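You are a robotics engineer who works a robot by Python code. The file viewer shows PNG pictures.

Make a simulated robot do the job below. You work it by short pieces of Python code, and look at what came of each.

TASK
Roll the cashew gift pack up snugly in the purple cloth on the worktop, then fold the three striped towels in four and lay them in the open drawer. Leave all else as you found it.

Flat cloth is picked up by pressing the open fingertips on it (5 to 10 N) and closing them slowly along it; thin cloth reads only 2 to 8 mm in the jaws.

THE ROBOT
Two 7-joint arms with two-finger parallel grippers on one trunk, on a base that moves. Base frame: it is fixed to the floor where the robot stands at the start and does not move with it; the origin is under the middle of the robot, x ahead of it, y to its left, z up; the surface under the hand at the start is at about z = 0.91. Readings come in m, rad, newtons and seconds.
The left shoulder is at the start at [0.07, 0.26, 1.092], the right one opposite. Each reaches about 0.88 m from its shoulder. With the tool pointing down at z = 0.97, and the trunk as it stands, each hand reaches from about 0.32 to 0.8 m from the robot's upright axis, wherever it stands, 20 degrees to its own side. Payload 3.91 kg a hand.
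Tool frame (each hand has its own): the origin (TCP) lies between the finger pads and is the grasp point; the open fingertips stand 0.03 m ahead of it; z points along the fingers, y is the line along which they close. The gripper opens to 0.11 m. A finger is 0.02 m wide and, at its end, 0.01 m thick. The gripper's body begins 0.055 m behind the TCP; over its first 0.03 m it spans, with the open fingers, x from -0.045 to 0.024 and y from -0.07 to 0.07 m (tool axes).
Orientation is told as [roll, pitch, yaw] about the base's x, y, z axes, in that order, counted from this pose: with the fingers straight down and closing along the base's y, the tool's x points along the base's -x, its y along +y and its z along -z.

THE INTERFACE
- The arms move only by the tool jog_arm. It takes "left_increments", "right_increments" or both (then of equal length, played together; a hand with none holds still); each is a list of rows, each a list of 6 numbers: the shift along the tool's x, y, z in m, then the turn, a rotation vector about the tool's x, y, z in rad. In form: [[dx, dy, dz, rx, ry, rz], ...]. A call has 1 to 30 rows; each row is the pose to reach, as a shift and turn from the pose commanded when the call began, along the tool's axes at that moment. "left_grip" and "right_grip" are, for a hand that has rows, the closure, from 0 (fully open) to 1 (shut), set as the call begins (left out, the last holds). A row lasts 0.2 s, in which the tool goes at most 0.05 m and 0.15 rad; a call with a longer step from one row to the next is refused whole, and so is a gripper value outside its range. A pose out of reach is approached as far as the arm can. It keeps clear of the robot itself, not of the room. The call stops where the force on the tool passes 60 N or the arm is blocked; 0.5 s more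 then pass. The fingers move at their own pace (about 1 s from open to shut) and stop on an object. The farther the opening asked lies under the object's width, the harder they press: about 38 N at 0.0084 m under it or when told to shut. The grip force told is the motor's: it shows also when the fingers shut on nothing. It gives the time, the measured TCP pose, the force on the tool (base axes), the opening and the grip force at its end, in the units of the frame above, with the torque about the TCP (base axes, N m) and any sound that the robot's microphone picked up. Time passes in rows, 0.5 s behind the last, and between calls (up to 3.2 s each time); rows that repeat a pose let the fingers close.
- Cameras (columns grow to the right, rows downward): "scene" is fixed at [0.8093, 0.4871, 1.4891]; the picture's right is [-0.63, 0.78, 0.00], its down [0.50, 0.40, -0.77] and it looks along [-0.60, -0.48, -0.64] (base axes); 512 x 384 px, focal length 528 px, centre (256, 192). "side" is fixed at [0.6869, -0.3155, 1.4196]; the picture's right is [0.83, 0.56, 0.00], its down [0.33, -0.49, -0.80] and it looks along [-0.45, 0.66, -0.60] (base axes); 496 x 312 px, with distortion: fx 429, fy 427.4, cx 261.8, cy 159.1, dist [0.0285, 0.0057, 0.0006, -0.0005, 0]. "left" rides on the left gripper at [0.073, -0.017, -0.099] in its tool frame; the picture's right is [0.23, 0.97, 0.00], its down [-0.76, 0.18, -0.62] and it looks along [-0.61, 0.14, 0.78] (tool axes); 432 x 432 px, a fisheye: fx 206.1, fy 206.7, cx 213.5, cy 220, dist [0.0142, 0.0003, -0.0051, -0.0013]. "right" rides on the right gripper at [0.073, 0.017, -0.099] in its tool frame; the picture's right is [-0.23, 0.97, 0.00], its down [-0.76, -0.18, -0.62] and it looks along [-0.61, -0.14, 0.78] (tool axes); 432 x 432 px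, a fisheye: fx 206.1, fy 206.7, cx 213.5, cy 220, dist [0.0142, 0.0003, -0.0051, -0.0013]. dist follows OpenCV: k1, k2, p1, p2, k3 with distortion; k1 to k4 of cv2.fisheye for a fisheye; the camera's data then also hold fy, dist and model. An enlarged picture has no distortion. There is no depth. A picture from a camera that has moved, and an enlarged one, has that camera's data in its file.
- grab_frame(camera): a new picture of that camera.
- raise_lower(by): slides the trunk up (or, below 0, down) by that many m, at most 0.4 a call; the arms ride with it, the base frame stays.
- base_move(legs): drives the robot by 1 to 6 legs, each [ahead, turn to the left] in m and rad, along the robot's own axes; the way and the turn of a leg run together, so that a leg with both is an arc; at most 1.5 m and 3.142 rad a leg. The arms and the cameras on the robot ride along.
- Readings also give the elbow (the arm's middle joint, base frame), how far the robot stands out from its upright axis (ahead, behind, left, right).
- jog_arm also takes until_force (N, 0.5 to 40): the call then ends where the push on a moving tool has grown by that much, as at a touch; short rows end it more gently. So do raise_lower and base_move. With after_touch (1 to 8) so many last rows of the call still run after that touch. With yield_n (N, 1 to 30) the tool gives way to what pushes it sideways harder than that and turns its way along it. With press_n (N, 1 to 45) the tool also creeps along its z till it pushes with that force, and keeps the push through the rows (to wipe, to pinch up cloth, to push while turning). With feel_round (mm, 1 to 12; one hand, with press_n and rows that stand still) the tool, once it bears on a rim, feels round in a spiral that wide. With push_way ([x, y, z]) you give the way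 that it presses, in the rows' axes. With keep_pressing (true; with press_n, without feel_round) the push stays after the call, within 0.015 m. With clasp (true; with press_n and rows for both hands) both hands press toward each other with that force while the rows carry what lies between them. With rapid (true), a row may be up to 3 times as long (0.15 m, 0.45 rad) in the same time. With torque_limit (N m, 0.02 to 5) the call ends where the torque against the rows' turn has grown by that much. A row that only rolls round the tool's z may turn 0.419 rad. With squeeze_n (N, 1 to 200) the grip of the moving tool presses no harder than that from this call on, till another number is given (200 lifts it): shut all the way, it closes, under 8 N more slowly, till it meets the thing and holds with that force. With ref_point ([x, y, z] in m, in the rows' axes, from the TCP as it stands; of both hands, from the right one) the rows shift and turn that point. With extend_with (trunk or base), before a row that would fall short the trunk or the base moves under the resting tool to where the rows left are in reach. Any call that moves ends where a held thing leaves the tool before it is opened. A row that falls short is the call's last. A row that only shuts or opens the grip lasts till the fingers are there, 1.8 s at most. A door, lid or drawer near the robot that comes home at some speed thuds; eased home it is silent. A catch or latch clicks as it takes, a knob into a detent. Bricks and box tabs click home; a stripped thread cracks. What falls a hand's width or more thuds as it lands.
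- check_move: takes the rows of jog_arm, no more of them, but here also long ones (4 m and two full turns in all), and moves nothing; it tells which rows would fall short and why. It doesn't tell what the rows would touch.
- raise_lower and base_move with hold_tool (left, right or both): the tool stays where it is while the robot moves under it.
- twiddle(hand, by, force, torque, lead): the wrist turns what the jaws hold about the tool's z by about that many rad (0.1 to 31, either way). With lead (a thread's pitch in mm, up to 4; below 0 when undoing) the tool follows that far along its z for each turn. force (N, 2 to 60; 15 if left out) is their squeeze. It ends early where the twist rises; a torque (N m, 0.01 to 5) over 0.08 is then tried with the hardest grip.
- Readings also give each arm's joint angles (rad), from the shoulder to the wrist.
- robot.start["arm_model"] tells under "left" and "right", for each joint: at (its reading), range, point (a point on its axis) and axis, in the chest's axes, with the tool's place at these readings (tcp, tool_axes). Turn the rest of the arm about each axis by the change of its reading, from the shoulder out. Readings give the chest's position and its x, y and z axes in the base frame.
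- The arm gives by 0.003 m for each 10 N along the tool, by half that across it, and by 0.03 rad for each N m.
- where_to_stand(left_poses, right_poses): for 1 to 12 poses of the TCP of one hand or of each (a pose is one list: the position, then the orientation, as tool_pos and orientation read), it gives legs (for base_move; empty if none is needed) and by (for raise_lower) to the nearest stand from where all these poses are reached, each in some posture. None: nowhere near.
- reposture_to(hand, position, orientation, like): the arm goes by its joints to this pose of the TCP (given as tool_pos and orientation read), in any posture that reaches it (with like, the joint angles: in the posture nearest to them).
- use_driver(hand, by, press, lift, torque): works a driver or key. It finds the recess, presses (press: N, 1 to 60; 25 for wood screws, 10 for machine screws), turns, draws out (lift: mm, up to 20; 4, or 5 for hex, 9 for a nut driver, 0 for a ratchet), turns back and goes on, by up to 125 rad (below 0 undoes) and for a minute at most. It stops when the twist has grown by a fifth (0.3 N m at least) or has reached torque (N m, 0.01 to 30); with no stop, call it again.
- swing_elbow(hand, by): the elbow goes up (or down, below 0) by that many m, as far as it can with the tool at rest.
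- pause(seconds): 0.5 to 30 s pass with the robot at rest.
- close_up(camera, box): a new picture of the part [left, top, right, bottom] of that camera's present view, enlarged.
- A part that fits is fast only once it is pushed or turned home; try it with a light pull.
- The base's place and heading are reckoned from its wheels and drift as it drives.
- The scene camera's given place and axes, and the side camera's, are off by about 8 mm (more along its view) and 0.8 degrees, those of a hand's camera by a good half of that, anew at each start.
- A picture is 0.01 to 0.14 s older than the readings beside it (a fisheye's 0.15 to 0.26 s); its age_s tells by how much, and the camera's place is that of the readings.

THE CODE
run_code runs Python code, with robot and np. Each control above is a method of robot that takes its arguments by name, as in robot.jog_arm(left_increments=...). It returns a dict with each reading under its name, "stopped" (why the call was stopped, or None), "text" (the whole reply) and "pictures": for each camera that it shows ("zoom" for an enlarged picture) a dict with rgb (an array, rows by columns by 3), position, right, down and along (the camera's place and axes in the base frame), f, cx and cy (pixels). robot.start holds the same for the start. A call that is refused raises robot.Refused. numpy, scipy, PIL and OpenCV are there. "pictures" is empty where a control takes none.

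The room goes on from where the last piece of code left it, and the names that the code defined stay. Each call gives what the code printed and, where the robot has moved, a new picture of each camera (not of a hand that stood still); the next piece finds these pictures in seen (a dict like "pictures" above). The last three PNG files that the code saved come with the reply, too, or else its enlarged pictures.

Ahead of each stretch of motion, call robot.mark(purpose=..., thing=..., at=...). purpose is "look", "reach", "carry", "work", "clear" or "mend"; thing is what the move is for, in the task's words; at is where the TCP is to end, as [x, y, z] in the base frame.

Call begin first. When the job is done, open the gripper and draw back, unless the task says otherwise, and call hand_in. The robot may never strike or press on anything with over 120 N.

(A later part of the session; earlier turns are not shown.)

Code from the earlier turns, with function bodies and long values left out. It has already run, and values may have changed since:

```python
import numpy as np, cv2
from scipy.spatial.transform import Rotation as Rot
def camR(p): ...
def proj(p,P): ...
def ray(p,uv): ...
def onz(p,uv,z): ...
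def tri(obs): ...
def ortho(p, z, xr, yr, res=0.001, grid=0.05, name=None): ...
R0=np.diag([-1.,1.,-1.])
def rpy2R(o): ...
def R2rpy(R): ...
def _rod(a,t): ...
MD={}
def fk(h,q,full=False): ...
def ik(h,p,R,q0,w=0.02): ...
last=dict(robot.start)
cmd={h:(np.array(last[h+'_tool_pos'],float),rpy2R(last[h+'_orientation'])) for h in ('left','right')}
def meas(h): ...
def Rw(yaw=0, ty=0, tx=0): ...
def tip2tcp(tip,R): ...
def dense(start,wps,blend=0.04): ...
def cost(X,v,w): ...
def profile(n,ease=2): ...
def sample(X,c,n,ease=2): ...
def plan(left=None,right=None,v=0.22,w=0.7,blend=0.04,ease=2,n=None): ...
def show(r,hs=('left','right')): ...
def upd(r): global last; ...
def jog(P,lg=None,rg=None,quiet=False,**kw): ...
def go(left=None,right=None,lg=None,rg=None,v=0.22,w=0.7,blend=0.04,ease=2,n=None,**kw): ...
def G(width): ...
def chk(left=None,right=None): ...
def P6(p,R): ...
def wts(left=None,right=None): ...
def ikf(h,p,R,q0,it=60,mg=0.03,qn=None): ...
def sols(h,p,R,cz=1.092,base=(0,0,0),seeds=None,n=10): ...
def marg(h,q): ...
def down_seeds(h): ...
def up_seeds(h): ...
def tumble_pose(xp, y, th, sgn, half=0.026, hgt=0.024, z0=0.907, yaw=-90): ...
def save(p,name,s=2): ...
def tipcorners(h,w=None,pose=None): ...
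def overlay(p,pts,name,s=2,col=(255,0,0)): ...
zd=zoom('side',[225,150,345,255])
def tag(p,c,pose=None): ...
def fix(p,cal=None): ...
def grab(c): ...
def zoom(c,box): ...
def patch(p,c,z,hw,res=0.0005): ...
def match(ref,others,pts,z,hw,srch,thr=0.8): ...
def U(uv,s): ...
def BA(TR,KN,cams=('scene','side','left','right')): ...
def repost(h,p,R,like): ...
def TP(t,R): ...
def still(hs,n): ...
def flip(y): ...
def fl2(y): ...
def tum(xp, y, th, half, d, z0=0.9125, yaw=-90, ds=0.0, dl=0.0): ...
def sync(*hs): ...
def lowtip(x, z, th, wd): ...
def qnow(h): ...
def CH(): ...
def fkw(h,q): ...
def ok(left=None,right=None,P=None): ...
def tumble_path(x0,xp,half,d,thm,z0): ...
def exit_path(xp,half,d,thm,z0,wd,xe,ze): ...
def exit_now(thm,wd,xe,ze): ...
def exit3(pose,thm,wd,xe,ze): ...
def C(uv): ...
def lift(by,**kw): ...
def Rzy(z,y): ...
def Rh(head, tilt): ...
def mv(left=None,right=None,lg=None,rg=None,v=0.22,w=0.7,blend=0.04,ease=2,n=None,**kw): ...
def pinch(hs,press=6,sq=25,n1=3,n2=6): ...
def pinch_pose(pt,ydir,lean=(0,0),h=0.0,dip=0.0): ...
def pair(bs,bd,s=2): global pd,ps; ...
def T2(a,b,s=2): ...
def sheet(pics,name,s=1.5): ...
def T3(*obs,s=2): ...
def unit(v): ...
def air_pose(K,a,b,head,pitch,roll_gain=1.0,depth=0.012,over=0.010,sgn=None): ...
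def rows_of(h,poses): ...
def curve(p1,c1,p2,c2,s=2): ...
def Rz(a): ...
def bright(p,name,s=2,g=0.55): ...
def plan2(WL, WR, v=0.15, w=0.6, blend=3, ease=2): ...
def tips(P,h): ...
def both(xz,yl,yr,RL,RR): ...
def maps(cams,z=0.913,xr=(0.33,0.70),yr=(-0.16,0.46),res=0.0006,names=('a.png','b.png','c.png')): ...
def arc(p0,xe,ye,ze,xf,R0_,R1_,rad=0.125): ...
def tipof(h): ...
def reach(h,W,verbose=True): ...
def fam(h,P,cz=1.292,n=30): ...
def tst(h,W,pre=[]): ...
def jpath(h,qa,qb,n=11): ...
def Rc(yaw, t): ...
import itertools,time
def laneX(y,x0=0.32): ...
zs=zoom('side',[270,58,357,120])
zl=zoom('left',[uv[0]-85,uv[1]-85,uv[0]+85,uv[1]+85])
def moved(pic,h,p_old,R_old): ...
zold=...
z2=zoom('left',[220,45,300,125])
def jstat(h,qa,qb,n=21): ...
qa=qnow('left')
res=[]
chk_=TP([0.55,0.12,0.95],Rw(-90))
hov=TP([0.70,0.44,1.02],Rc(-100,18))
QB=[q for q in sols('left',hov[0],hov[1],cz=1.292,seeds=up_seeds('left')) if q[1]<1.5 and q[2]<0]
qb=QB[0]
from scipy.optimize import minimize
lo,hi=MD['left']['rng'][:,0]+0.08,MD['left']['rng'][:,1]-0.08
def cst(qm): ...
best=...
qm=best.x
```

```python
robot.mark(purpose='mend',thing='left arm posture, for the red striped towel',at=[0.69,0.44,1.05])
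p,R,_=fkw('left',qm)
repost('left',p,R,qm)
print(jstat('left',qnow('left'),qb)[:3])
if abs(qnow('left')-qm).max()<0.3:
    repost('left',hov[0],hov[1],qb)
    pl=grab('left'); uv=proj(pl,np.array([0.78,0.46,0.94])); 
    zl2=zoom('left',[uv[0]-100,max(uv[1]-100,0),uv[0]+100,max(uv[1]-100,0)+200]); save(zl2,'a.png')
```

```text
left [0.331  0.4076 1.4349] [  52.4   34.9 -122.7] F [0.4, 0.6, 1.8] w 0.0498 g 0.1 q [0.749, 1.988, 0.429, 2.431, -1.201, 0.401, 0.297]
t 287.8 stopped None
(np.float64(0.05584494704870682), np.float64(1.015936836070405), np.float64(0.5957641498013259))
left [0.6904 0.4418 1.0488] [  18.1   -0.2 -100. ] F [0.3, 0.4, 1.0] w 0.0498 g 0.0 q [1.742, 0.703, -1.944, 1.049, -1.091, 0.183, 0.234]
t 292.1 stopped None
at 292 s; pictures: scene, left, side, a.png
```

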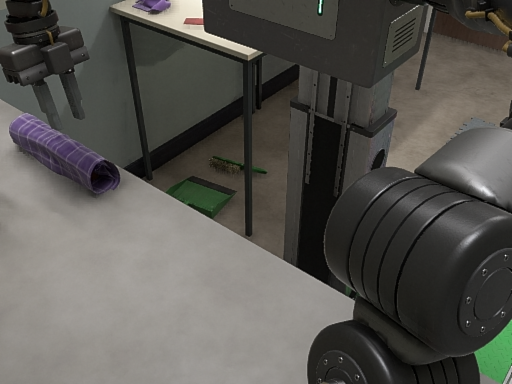

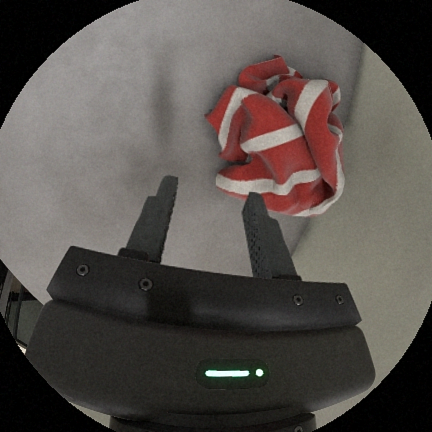

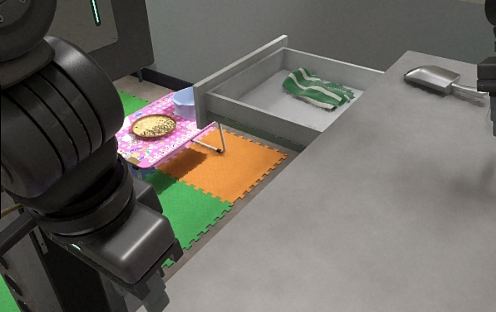

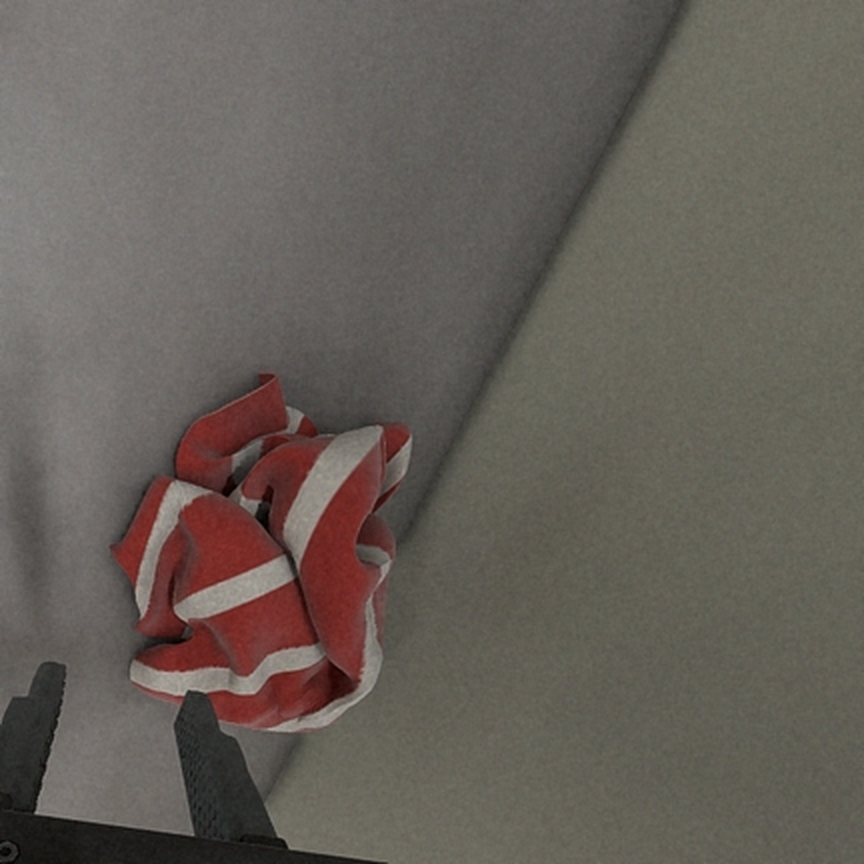

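```python
robot.mark(purpose='reach',thing='red striped towel',at=[0.728,0.466,0.955])
Rg=Rc(-90,19)
mv(left=[TP([0.728,0.466,0.965],Rg),TP([0.737,0.467,0.928],Rg)],lg=G(0.058),v=0.14,blend=0.02)
save(grab('left'),'a.png')
robot.mark(purpose='work',thing='red striped towel',at=[0.728,0.466,0.948])
P={'left':[TP([0.737,0.467,z],Rg) for z in (0.927,0.923,0.920,0.919,0.919)]}
jog(P,lg=1)
save(grab('left'),'b.png')
```

```text
left [0.7275 0.4672 0.9562] [ 18.9   0.1 -89.9] F [-0.4, 0.4, 0.7] w 0.0578 g 0.1 q [1.52, 0.529, -1.979, 0.606, -0.935, 0.264, 0.237]
t 293.8 stopped None
left [0.7282 0.4665 0.9489] [ 19.1   0.1 -89.9] F [0.4, 1.0, 4.5] w 0.0026 g 37.9 q [1.503, 0.518, -1.981, 0.585, -0.92, 0.269, 0.234]
t 295.8 stopped None
at 296 s; pictures: scene, left, side, a.png, b.png
```

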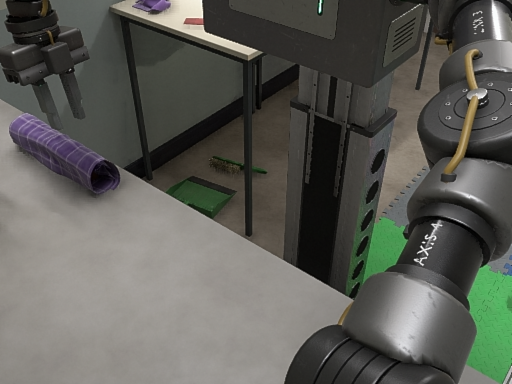

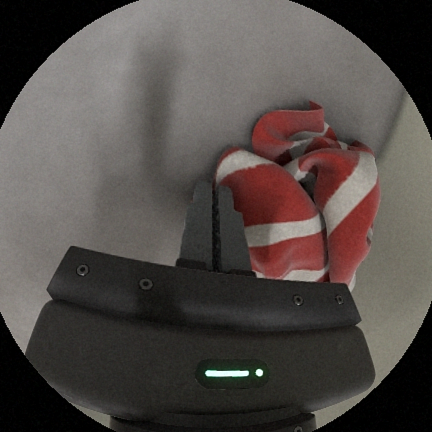

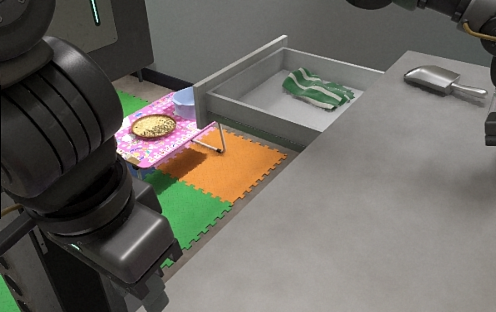

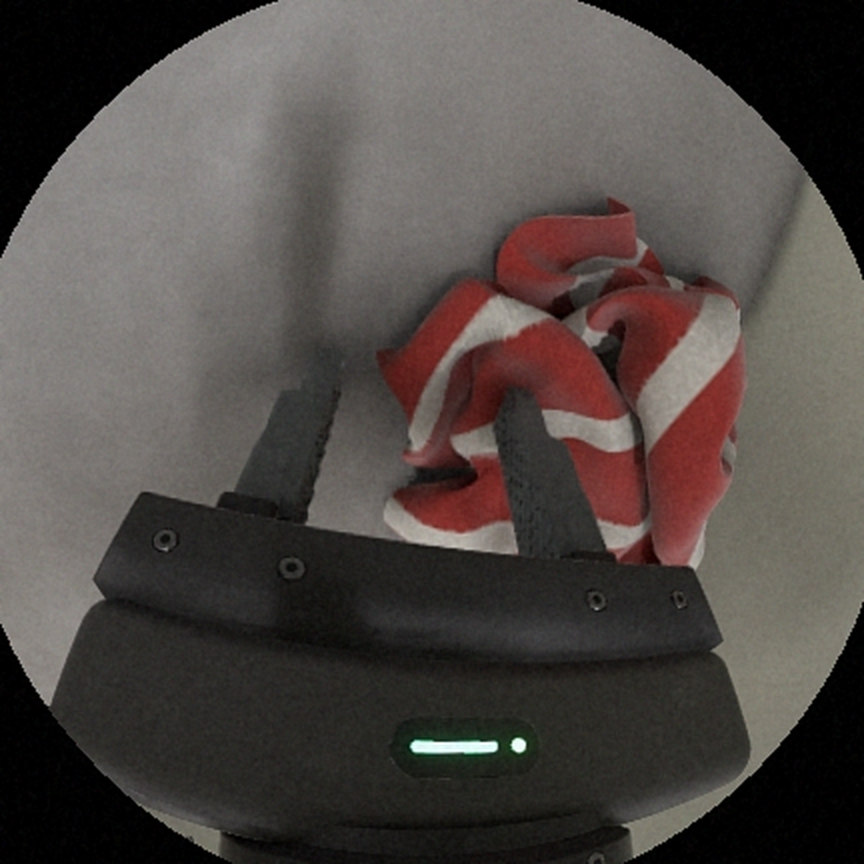

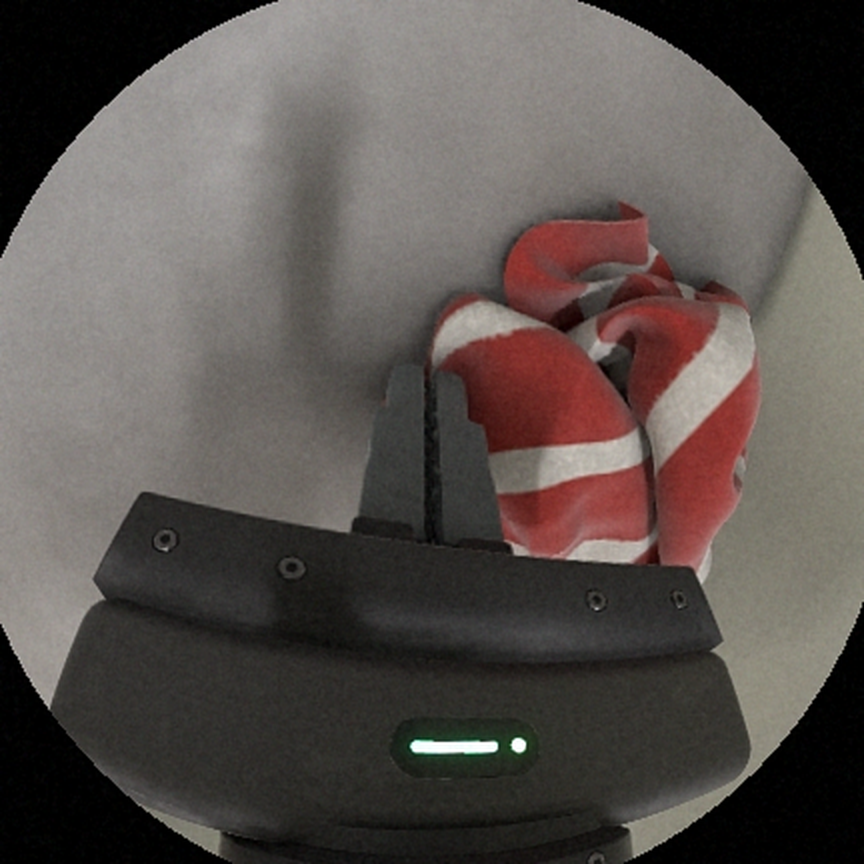

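```python
robot.mark(purpose='carry',thing='red striped towel',at=[0.52,0.18,1.42])
mv(left=[TP([0.715,0.45,1.02],Rg),TP([0.62,0.32,1.24],Rw(-90,-10,-12)),TP([0.52,0.16,1.39],Rw(-90,0,-28))],v=0.2,blend=0.06)
def look2(bs=[40,0,330,330],bd=[200,0,496,312]):
    global zs,zd
    zs=zoom('scene',bs); zd=zoom('side',bd); bright(zs,'a.png',g=0.7); bright(zd,'b.png',g=0.7)
look2()
```

```text
left [0.5207 0.1722 1.4155] [  0.  -27.5 -90. ] F [0.2, 0.2, 0.8] w 0.0026 g 38.6 q [2.505, 0.464, -2.021, 1.417, -1.178, 1.082, 1.18]
t 299.9 stopped None
at 300 s; pictures: scene, left, side, a.png, b.png
```

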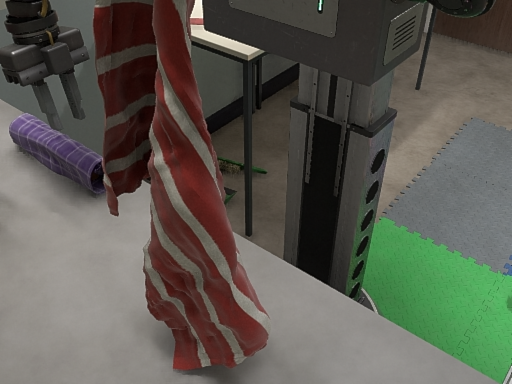

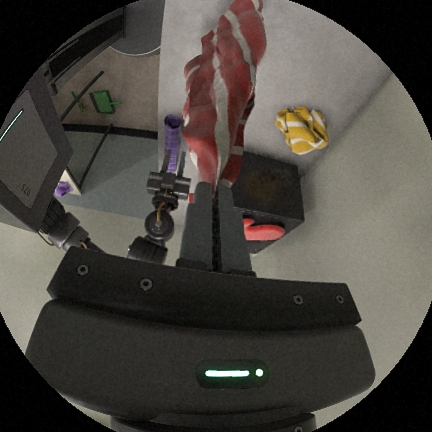

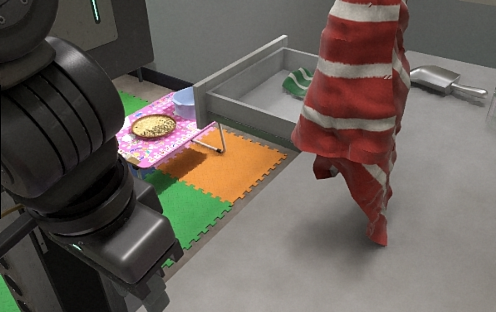

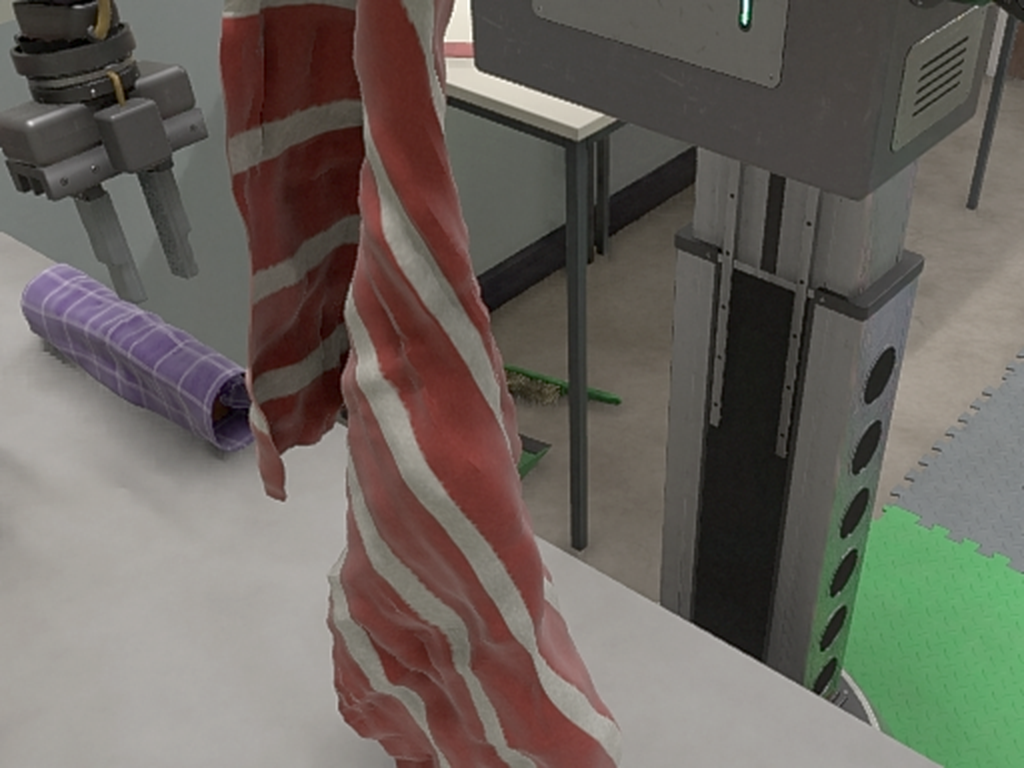

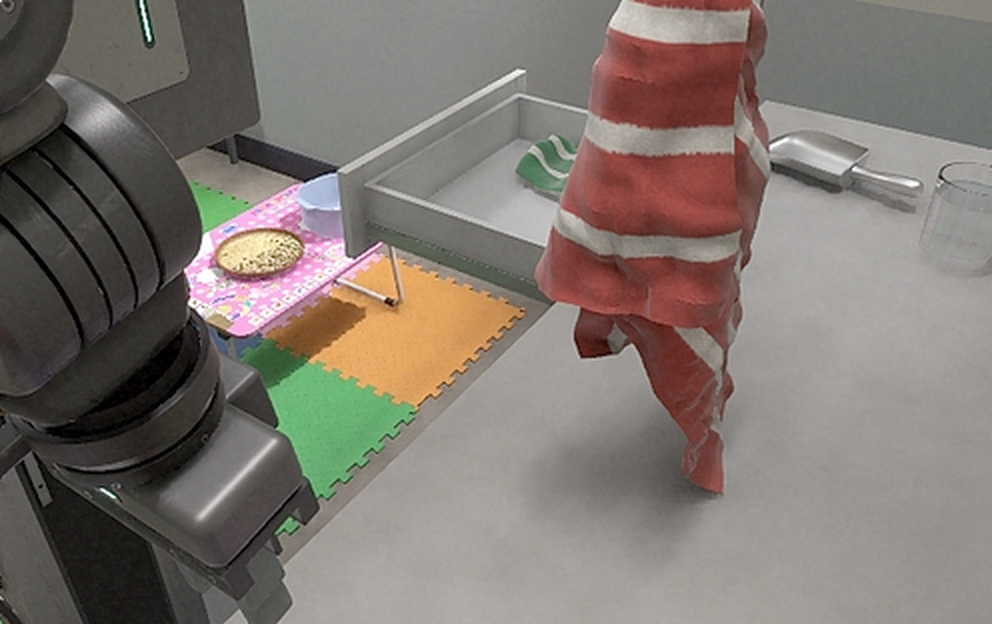

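```python
zs=zoom('scene',[60,100,300,384]); zd=zoom('side',[270,70,430,260]); bright(zs,'a.png',g=0.7); bright(zd,'b.png',g=0.7)
bright(zoom('left',[130,0,330,230]),'c.png',g=0.7)
```

```text
at 303 s; pictures: a.png, b.png, c.png
```

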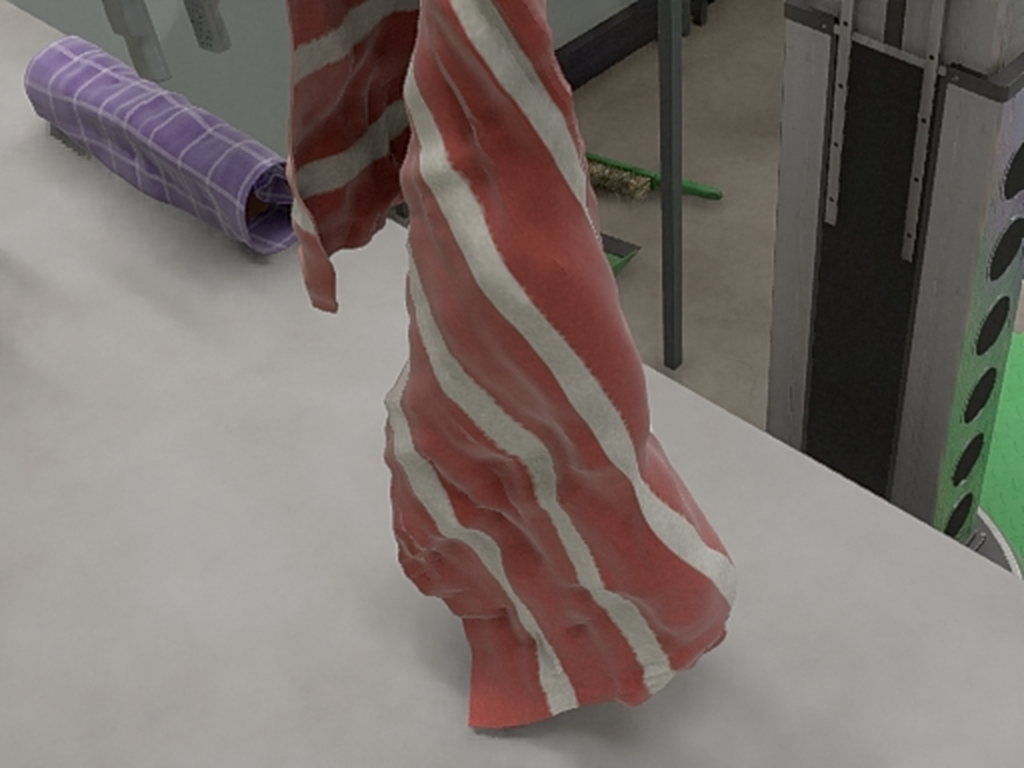

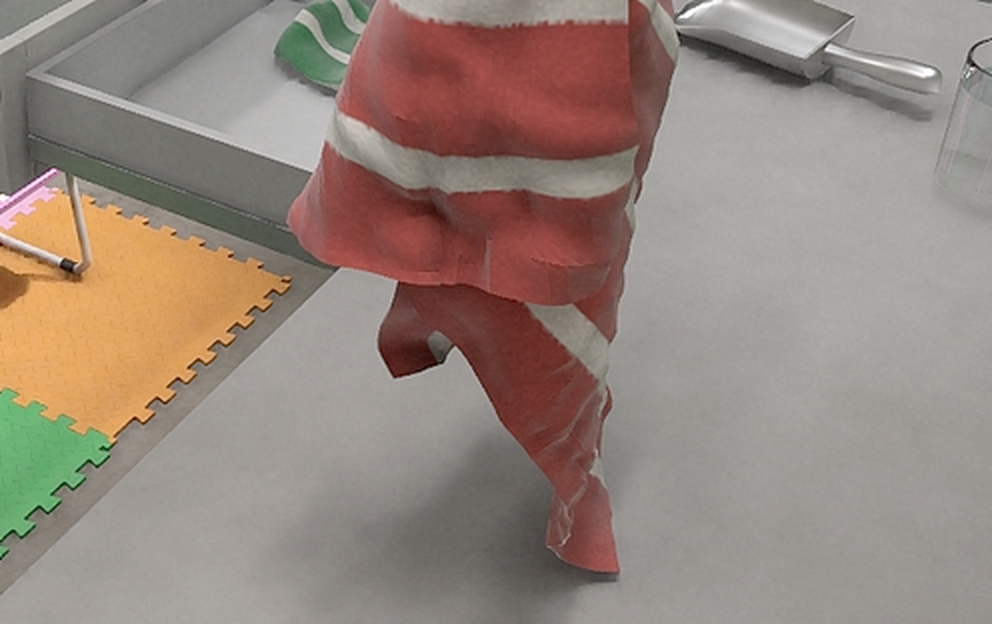

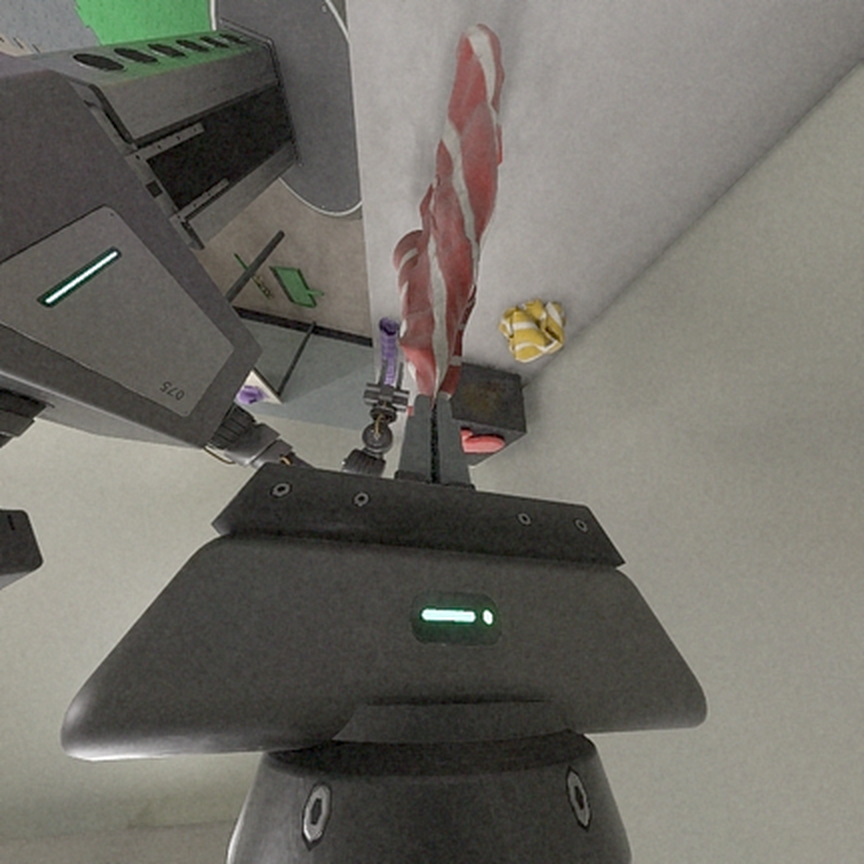

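```python
tp=tipof('left'); print(tp)
K3=T3((zs,(469,726)),(zd,(619,573)))
for uv in [(633,228),(628,262),(605,290)]: K4=T3((zs,(335,310)),(zd,uv)); print(np.linalg.norm(K4-tp))
print('K3',np.linalg.norm(K3-tp))
for uv in [(733,570),(725,635),(652,430),(690,665)]: K2=T3((zs,uv),(zd,(394,377))); print(np.linalg.norm(K2-tp))
for z in (0.96,1.0,1.04): X=onz(zd,U((394,377),2),z); print(X,2*proj(zs,X),np.linalg.norm(X-tp))
bright(zoom('left',[170,130,260,220]),'c.png',g=0.7)
```

```text
[0.52 0.16 1.39]
[0.5879 0.1856 0.9161] [0.0002 0.0002]
[0.5739 0.1313 1.1353] [0.002 0.002]
0.2618609635512426
[0.5732 0.1247 1.1271] [0.0018 0.0018]
0.27050505993926105
[0.5687 0.1164 1.1183] [0.0026 0.0026]
0.27939265545018327
K3 0.4794538859509381
[0.4446 0.2327 0.9311] [0.0058 0.0058]
0.4706908952362915
[0.4519 0.2436 0.9146] [0.0197 0.0197]
0.4874693870306714
[0.4561 0.1793 0.988 ] [0.0095 0.0095]
0.4074818693333447
[0.464  0.2386 0.9148] [0.0305 0.0305]
0.48493599555011413
[0.4526 0.2041 0.96  ] [684.1344 503.6543] 0.4374694951659144
[0.4727 0.1593 1.    ] [584.6684 429.1108] 0.39285399884878874
[0.4928 0.1145 1.04  ] [480.3239 350.9112] 0.3539922416905633
at 303 s; pictures: c.png
```

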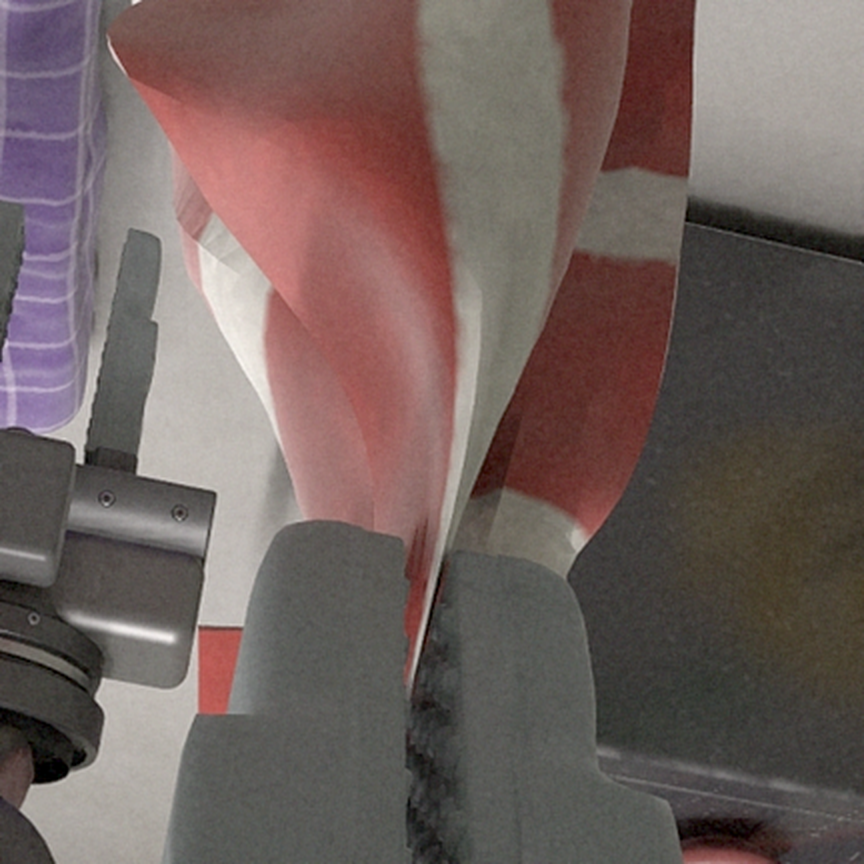

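```python
robot.mark(purpose='reach',thing='red striped towel',at=[0.455,0.05,1.05])
WL=[TP([0.52,0.16,1.445],Rw(-90,0,-32))]
WR=[TP([0.46,-0.10,1.08],Rw(-180,0,25)),TP([0.455,0.0,1.06],Rw(-110,0,55)),TP([0.455,0.075,1.04],Rw(-90,0,76))]
P=plan(WL,WR,v=0.2,w=0.72,blend=0.04)
PL=plan(left=WL,v=0.08)['left']; P['left']=PL+[PL[-1]]*(len(P['right'])-len(PL))
if ok(P=P): jog(P,rg=G(0.036))
zr=zoom('right',[130,60,330,260]); bright(zr,'a.png',g=0.7)
zs=zoom('scene',[100,140,320,384]); zd=zoom('side',[260,70,420,240]); bright(zs,'b.png',g=0.7); bright(zd,'c.png',g=0.7)
```

```text
left [0.5212 0.1737 1.4698] [ -0.1 -31.5 -90. ] F [0.1, -0.2, 0.7] w 0.0026 g 37.8 q [2.58, 0.393, -2.119, 1.237, -1.204, 1.267, 1.08]
right [0.4554 0.045  1.0471] [ -0.2  76.2 -90.1] F [0.7, -0.1, 0.4] w 0.0359 g 0.0 q [1.306, 0.536, -1.855, 1.915, 0.021, 0.115, -1.969]
t 308.6 stopped None
at 309 s; pictures: scene, right, left, side, a.png, b.png, c.png
```

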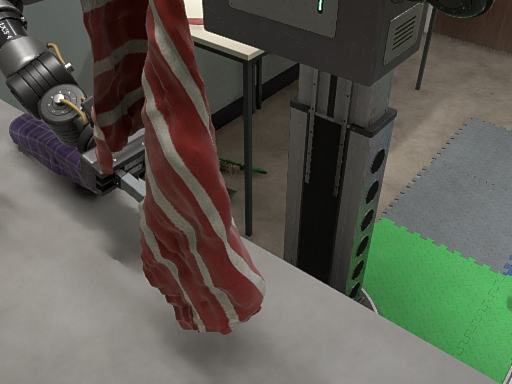

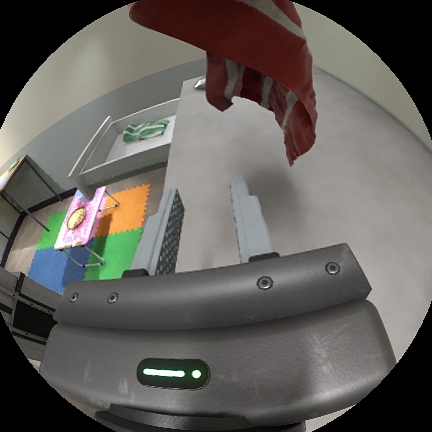

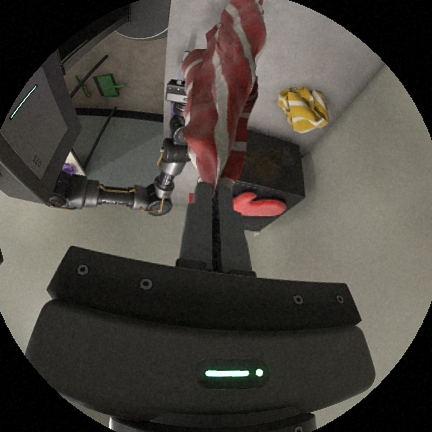

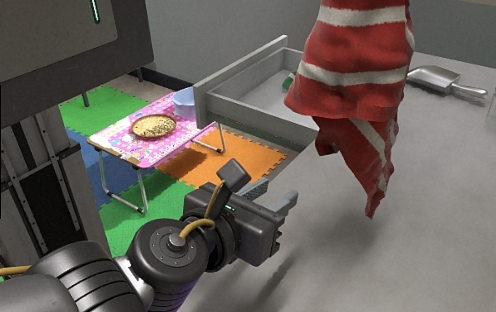

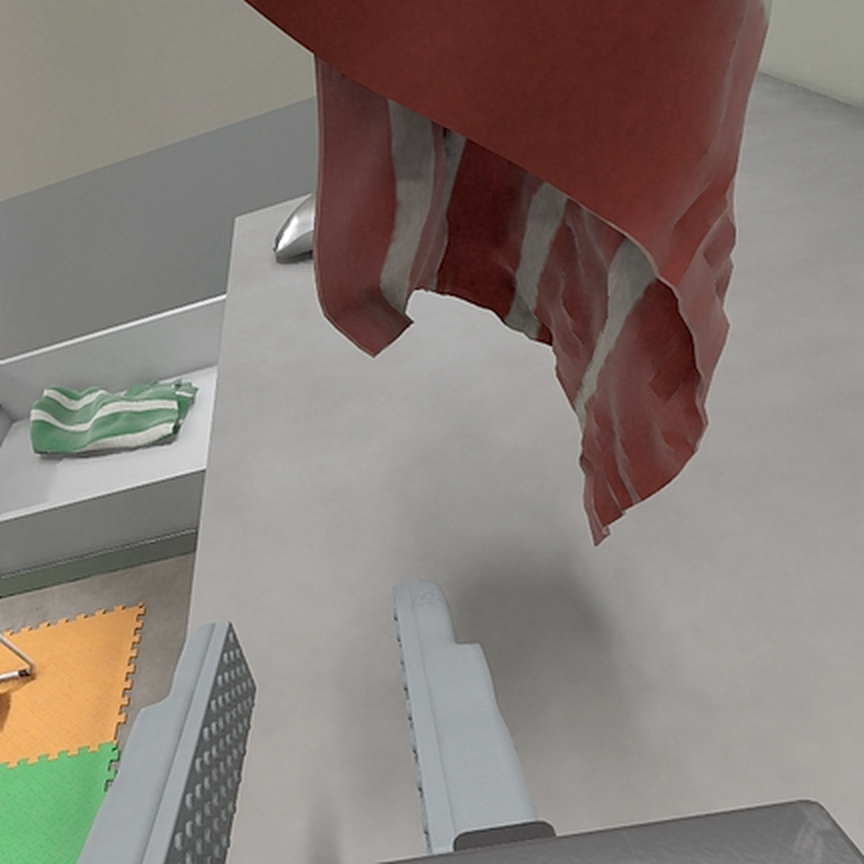

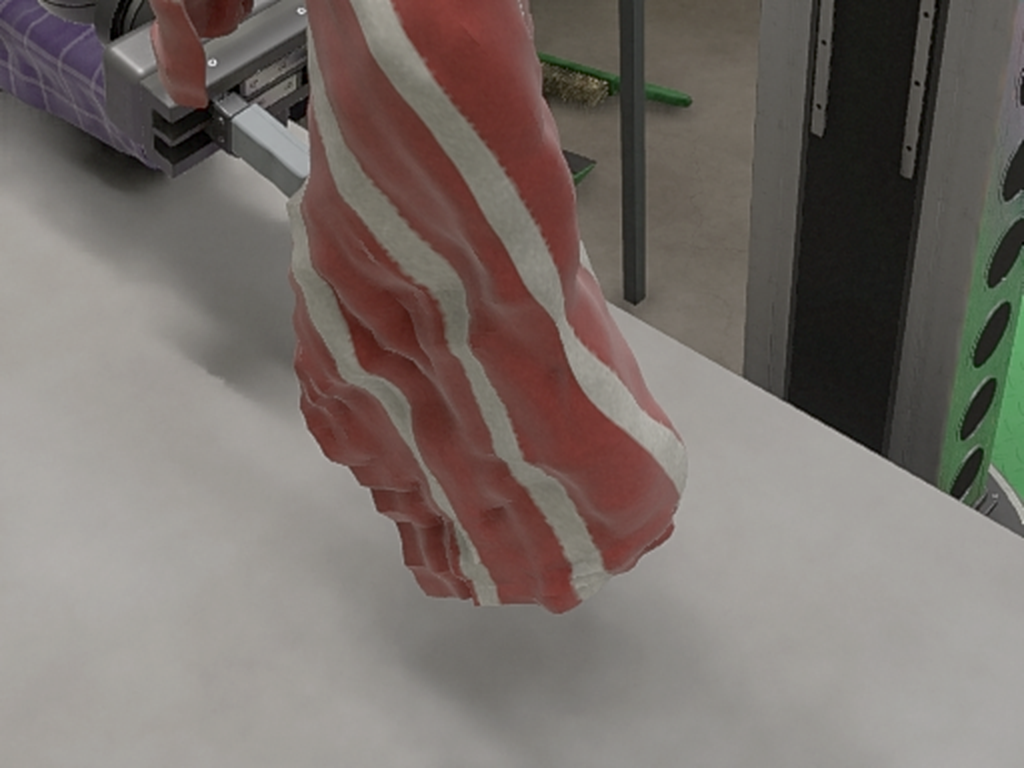

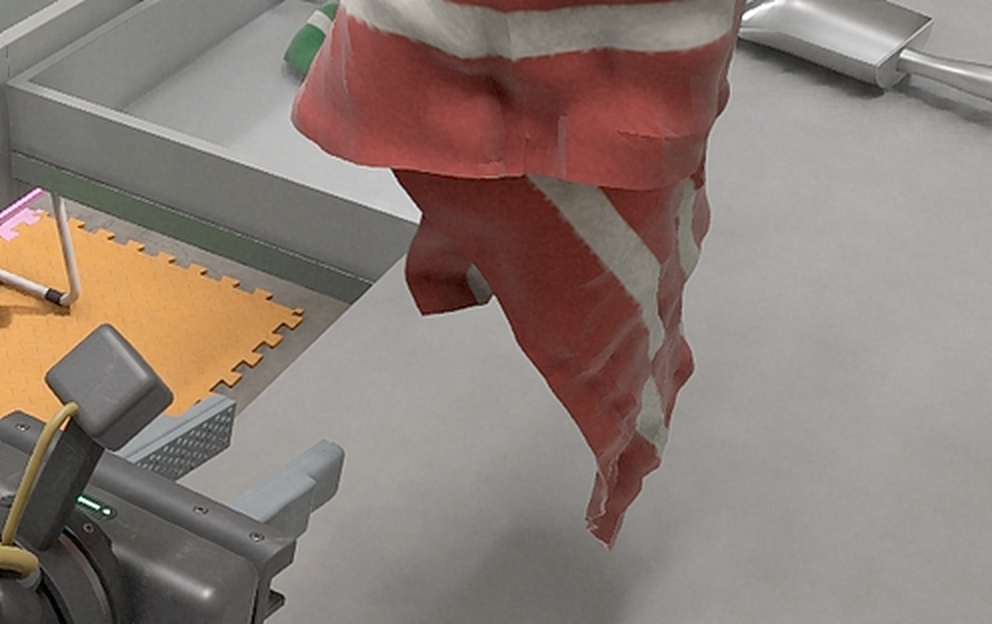

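```python
zr=zoom('right',[185,60,265,140]); zd=zoom('side',[300,120,365,170]); bright(zr,'a.png',g=0.6); bright(zd,'b.png',g=0.6)
print(last['clock'])
```

```text
308.6
at 309 s; pictures: a.png, b.png
```

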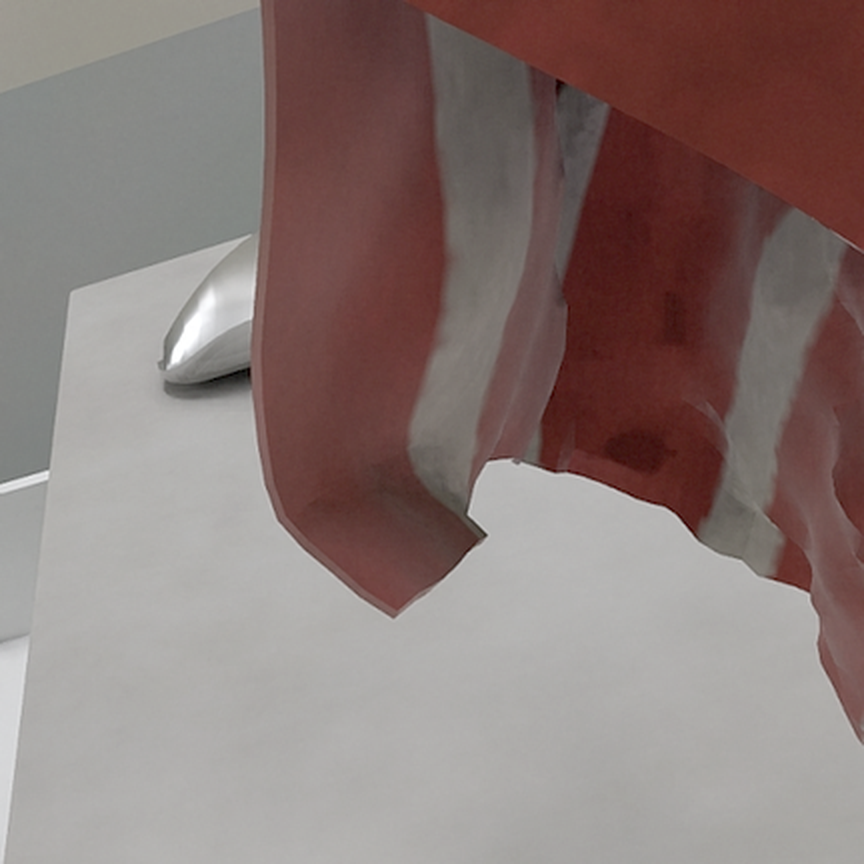

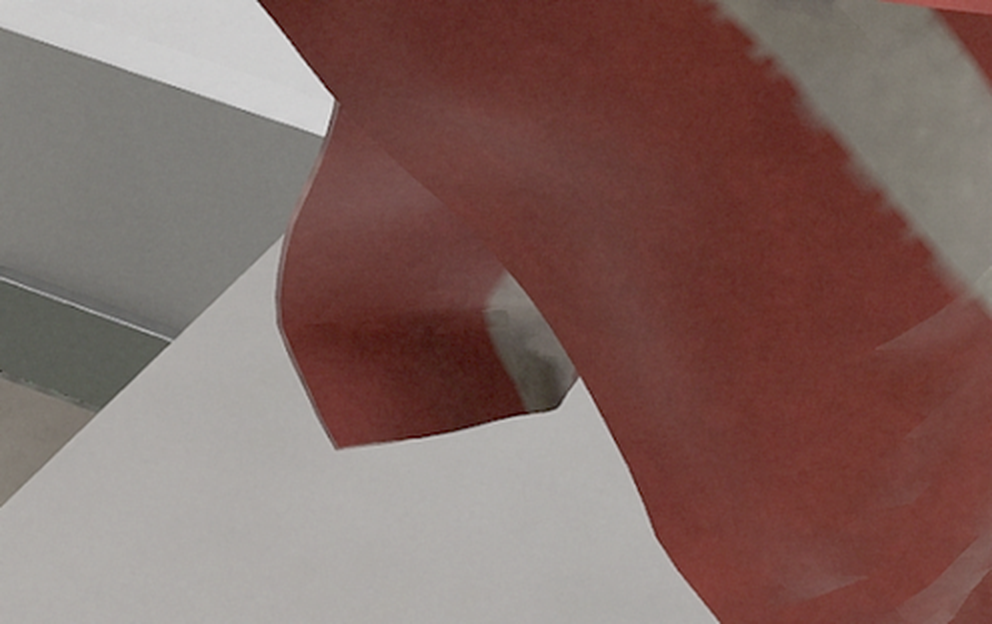

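```python
K=T3((zr,(395,617)),(zd,(336,449)))
S1=T3((zr,(486,537)),(zd,(530,412)))
L1=T3((zr,(277,518)),(zd,(279,327)))
LL=curve(zd,[(283,245),(300,200),(335,105)],zr,[(277,518),(258,430),(251,350),(258,230),(262,0)])
T3((zr,(408,447)),(zd,(486,315)))
print(np.linalg.norm(S1-K),np.linalg.norm(L1-K))
for hd in (90,75,60): print(hd,air_pose(K,L1,S1,hd,12,sgn=1)[0],air_pose(K,LL[1],S1,hd,12,sgn=1)[1][:,1])
print(cmd['right'][1])
```

```text
[0.4802 0.1349 1.0723] [0.0006 0.0006]
[0.4924 0.1594 1.0681] [0.0006 0.0006]
[0.4704 0.1376 1.0834] [0.0006 0.0006]
(283, 245) [256. 406.] [0.4704 0.1374 1.0937] 0.0
(300, 200) [253. 324.] [0.4718 0.1376 1.0999] 0.0
(335, 105) [260.  87.] [0.4766 0.1335 1.116 ] 0.0
[0.4854 0.1594 1.079 ] [0.0009 0.0009]
0.02765314875497699 0.015007090588402225
misalign 22.0
misalign 26.0
90 [0.4777 0.1574 1.0772] [0.9703 0.0503 0.2367]
misalign 11.0
misalign 12.0
75 [0.4802 0.1571 1.0772] [ 0.9439 -0.1942  0.267 ]
misalign 0.0
misalign 2.0
60 [0.4826 0.1561 1.0772] [ 0.8539 -0.4163  0.3123]
[[-0.      1.     -0.    ]
 [ 0.2419  0.      0.9703]
 [ 0.9703  0.     -0.2419]]
at 309 s; pictures: none, as the robot has not moved
```

```python
zr=zoom('right',[110,0,330,200]); zd=zoom('side',[260,70,420,240]); bright(zr,'a.png',g=0.6)
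```

```text
at 309 s; pictures: a.png
```

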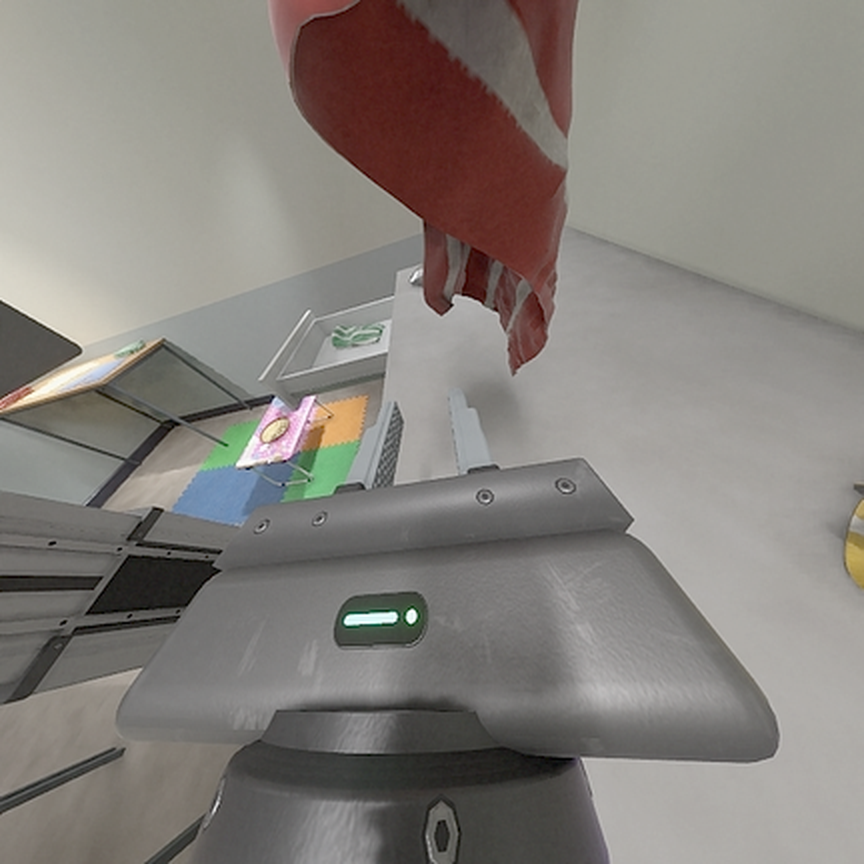

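```python
E=curve(zr,[(292,80),(310,122),(360,172),(425,220),(470,245),(520,270),(540,300)],zd,[(293,115),(325,150),(395,170),(422,215),(470,262),(495,295),(520,345),(555,390),(595,455)])
tipg,Rg=air_pose(K,LL[1],S1,65,8,sgn=1,roll_gain=0.6)
print(tipg,Rg)
tc=tipg-0.03*Rg[:,2]
for nm,v in (('cam',[0.073,0.017,-0.099]),('camtop',[0.095,0.017,-0.09]),('body+',[0.024,0.07,-0.055]),('finger+',[0.01,0.028,0.0]),('fingerbase+',[0.012,0.035,-0.04])): print(nm,tc+Rg@np.array(v))
```

```text
(292, 80) [298. 121.] [0.4492 0.0886 1.1656] 0.0002
(310, 122) [304. 127.] [0.4478 0.0952 1.1598] 0.0001
(360, 172) [340. 154.] [0.4571 0.1053 1.1473] 0.0003
(425, 220) [417. 206.] [0.4798 0.1215 1.1266] 0.0001
(470, 245) [471. 263.] [0.5023 0.1222 1.1111] 0.0001
(520, 270) [516. 337.] [0.5274 0.1104 1.0964] 0.0002
(540, 300) [560. 398.] [0.5445 0.116  1.0744] 0.0003
misalign 7.0
[0.4862 0.1556 1.0805] [[-0.1094  0.9016  0.4185]
 [ 0.2019 -0.3921  0.8975]
 [ 0.9733  0.1827 -0.1392]]
cam [0.4395 0.0479 1.1726]
camtop [0.4409 0.0605 1.1928]
body+ [0.5111 0.0568 1.1285]
finger+ [0.4978 0.1198 1.0995]
fingerbase+ [0.4871 0.0815 1.1083]
at 309 s; pictures: none, as the robot has not moved
```

```python
tipg,Rg=air_pose(K,LL[1],S1,67,6,sgn=1,roll_gain=0.4); tipg=tipg+[0,0.002,-0.001]
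robot.mark(purpose='reach',thing='red striped towel',at=list(tip2tcp(tipg,Rg)))
mv(right=[TP(tipg-0.05*Rg[:,2]+[0,0,-0.006],Rg),TP(tipg,Rg)],rg=G(0.03),v=0.1,blend=0.02)
zr=zoom('right',[150,110,290,250]); bright(zr,'a.png',g=0.6); zd=zoom('side',[280,105,370,180]); bright(zd,'b.png',g=0.6)
```

```text
misalign 11.0
right [0.4745 0.1298 1.0836] [ 48.9  80.9 -63.4] F [0.4, -0.1, 0.7] w 0.0299 g 0.0 q [1.157, 0.323, -1.758, 1.958, 0.274, -0.456, -2.18]
t 310.6 stopped None
at 311 s; pictures: scene, right, side, a.png, b.png
```

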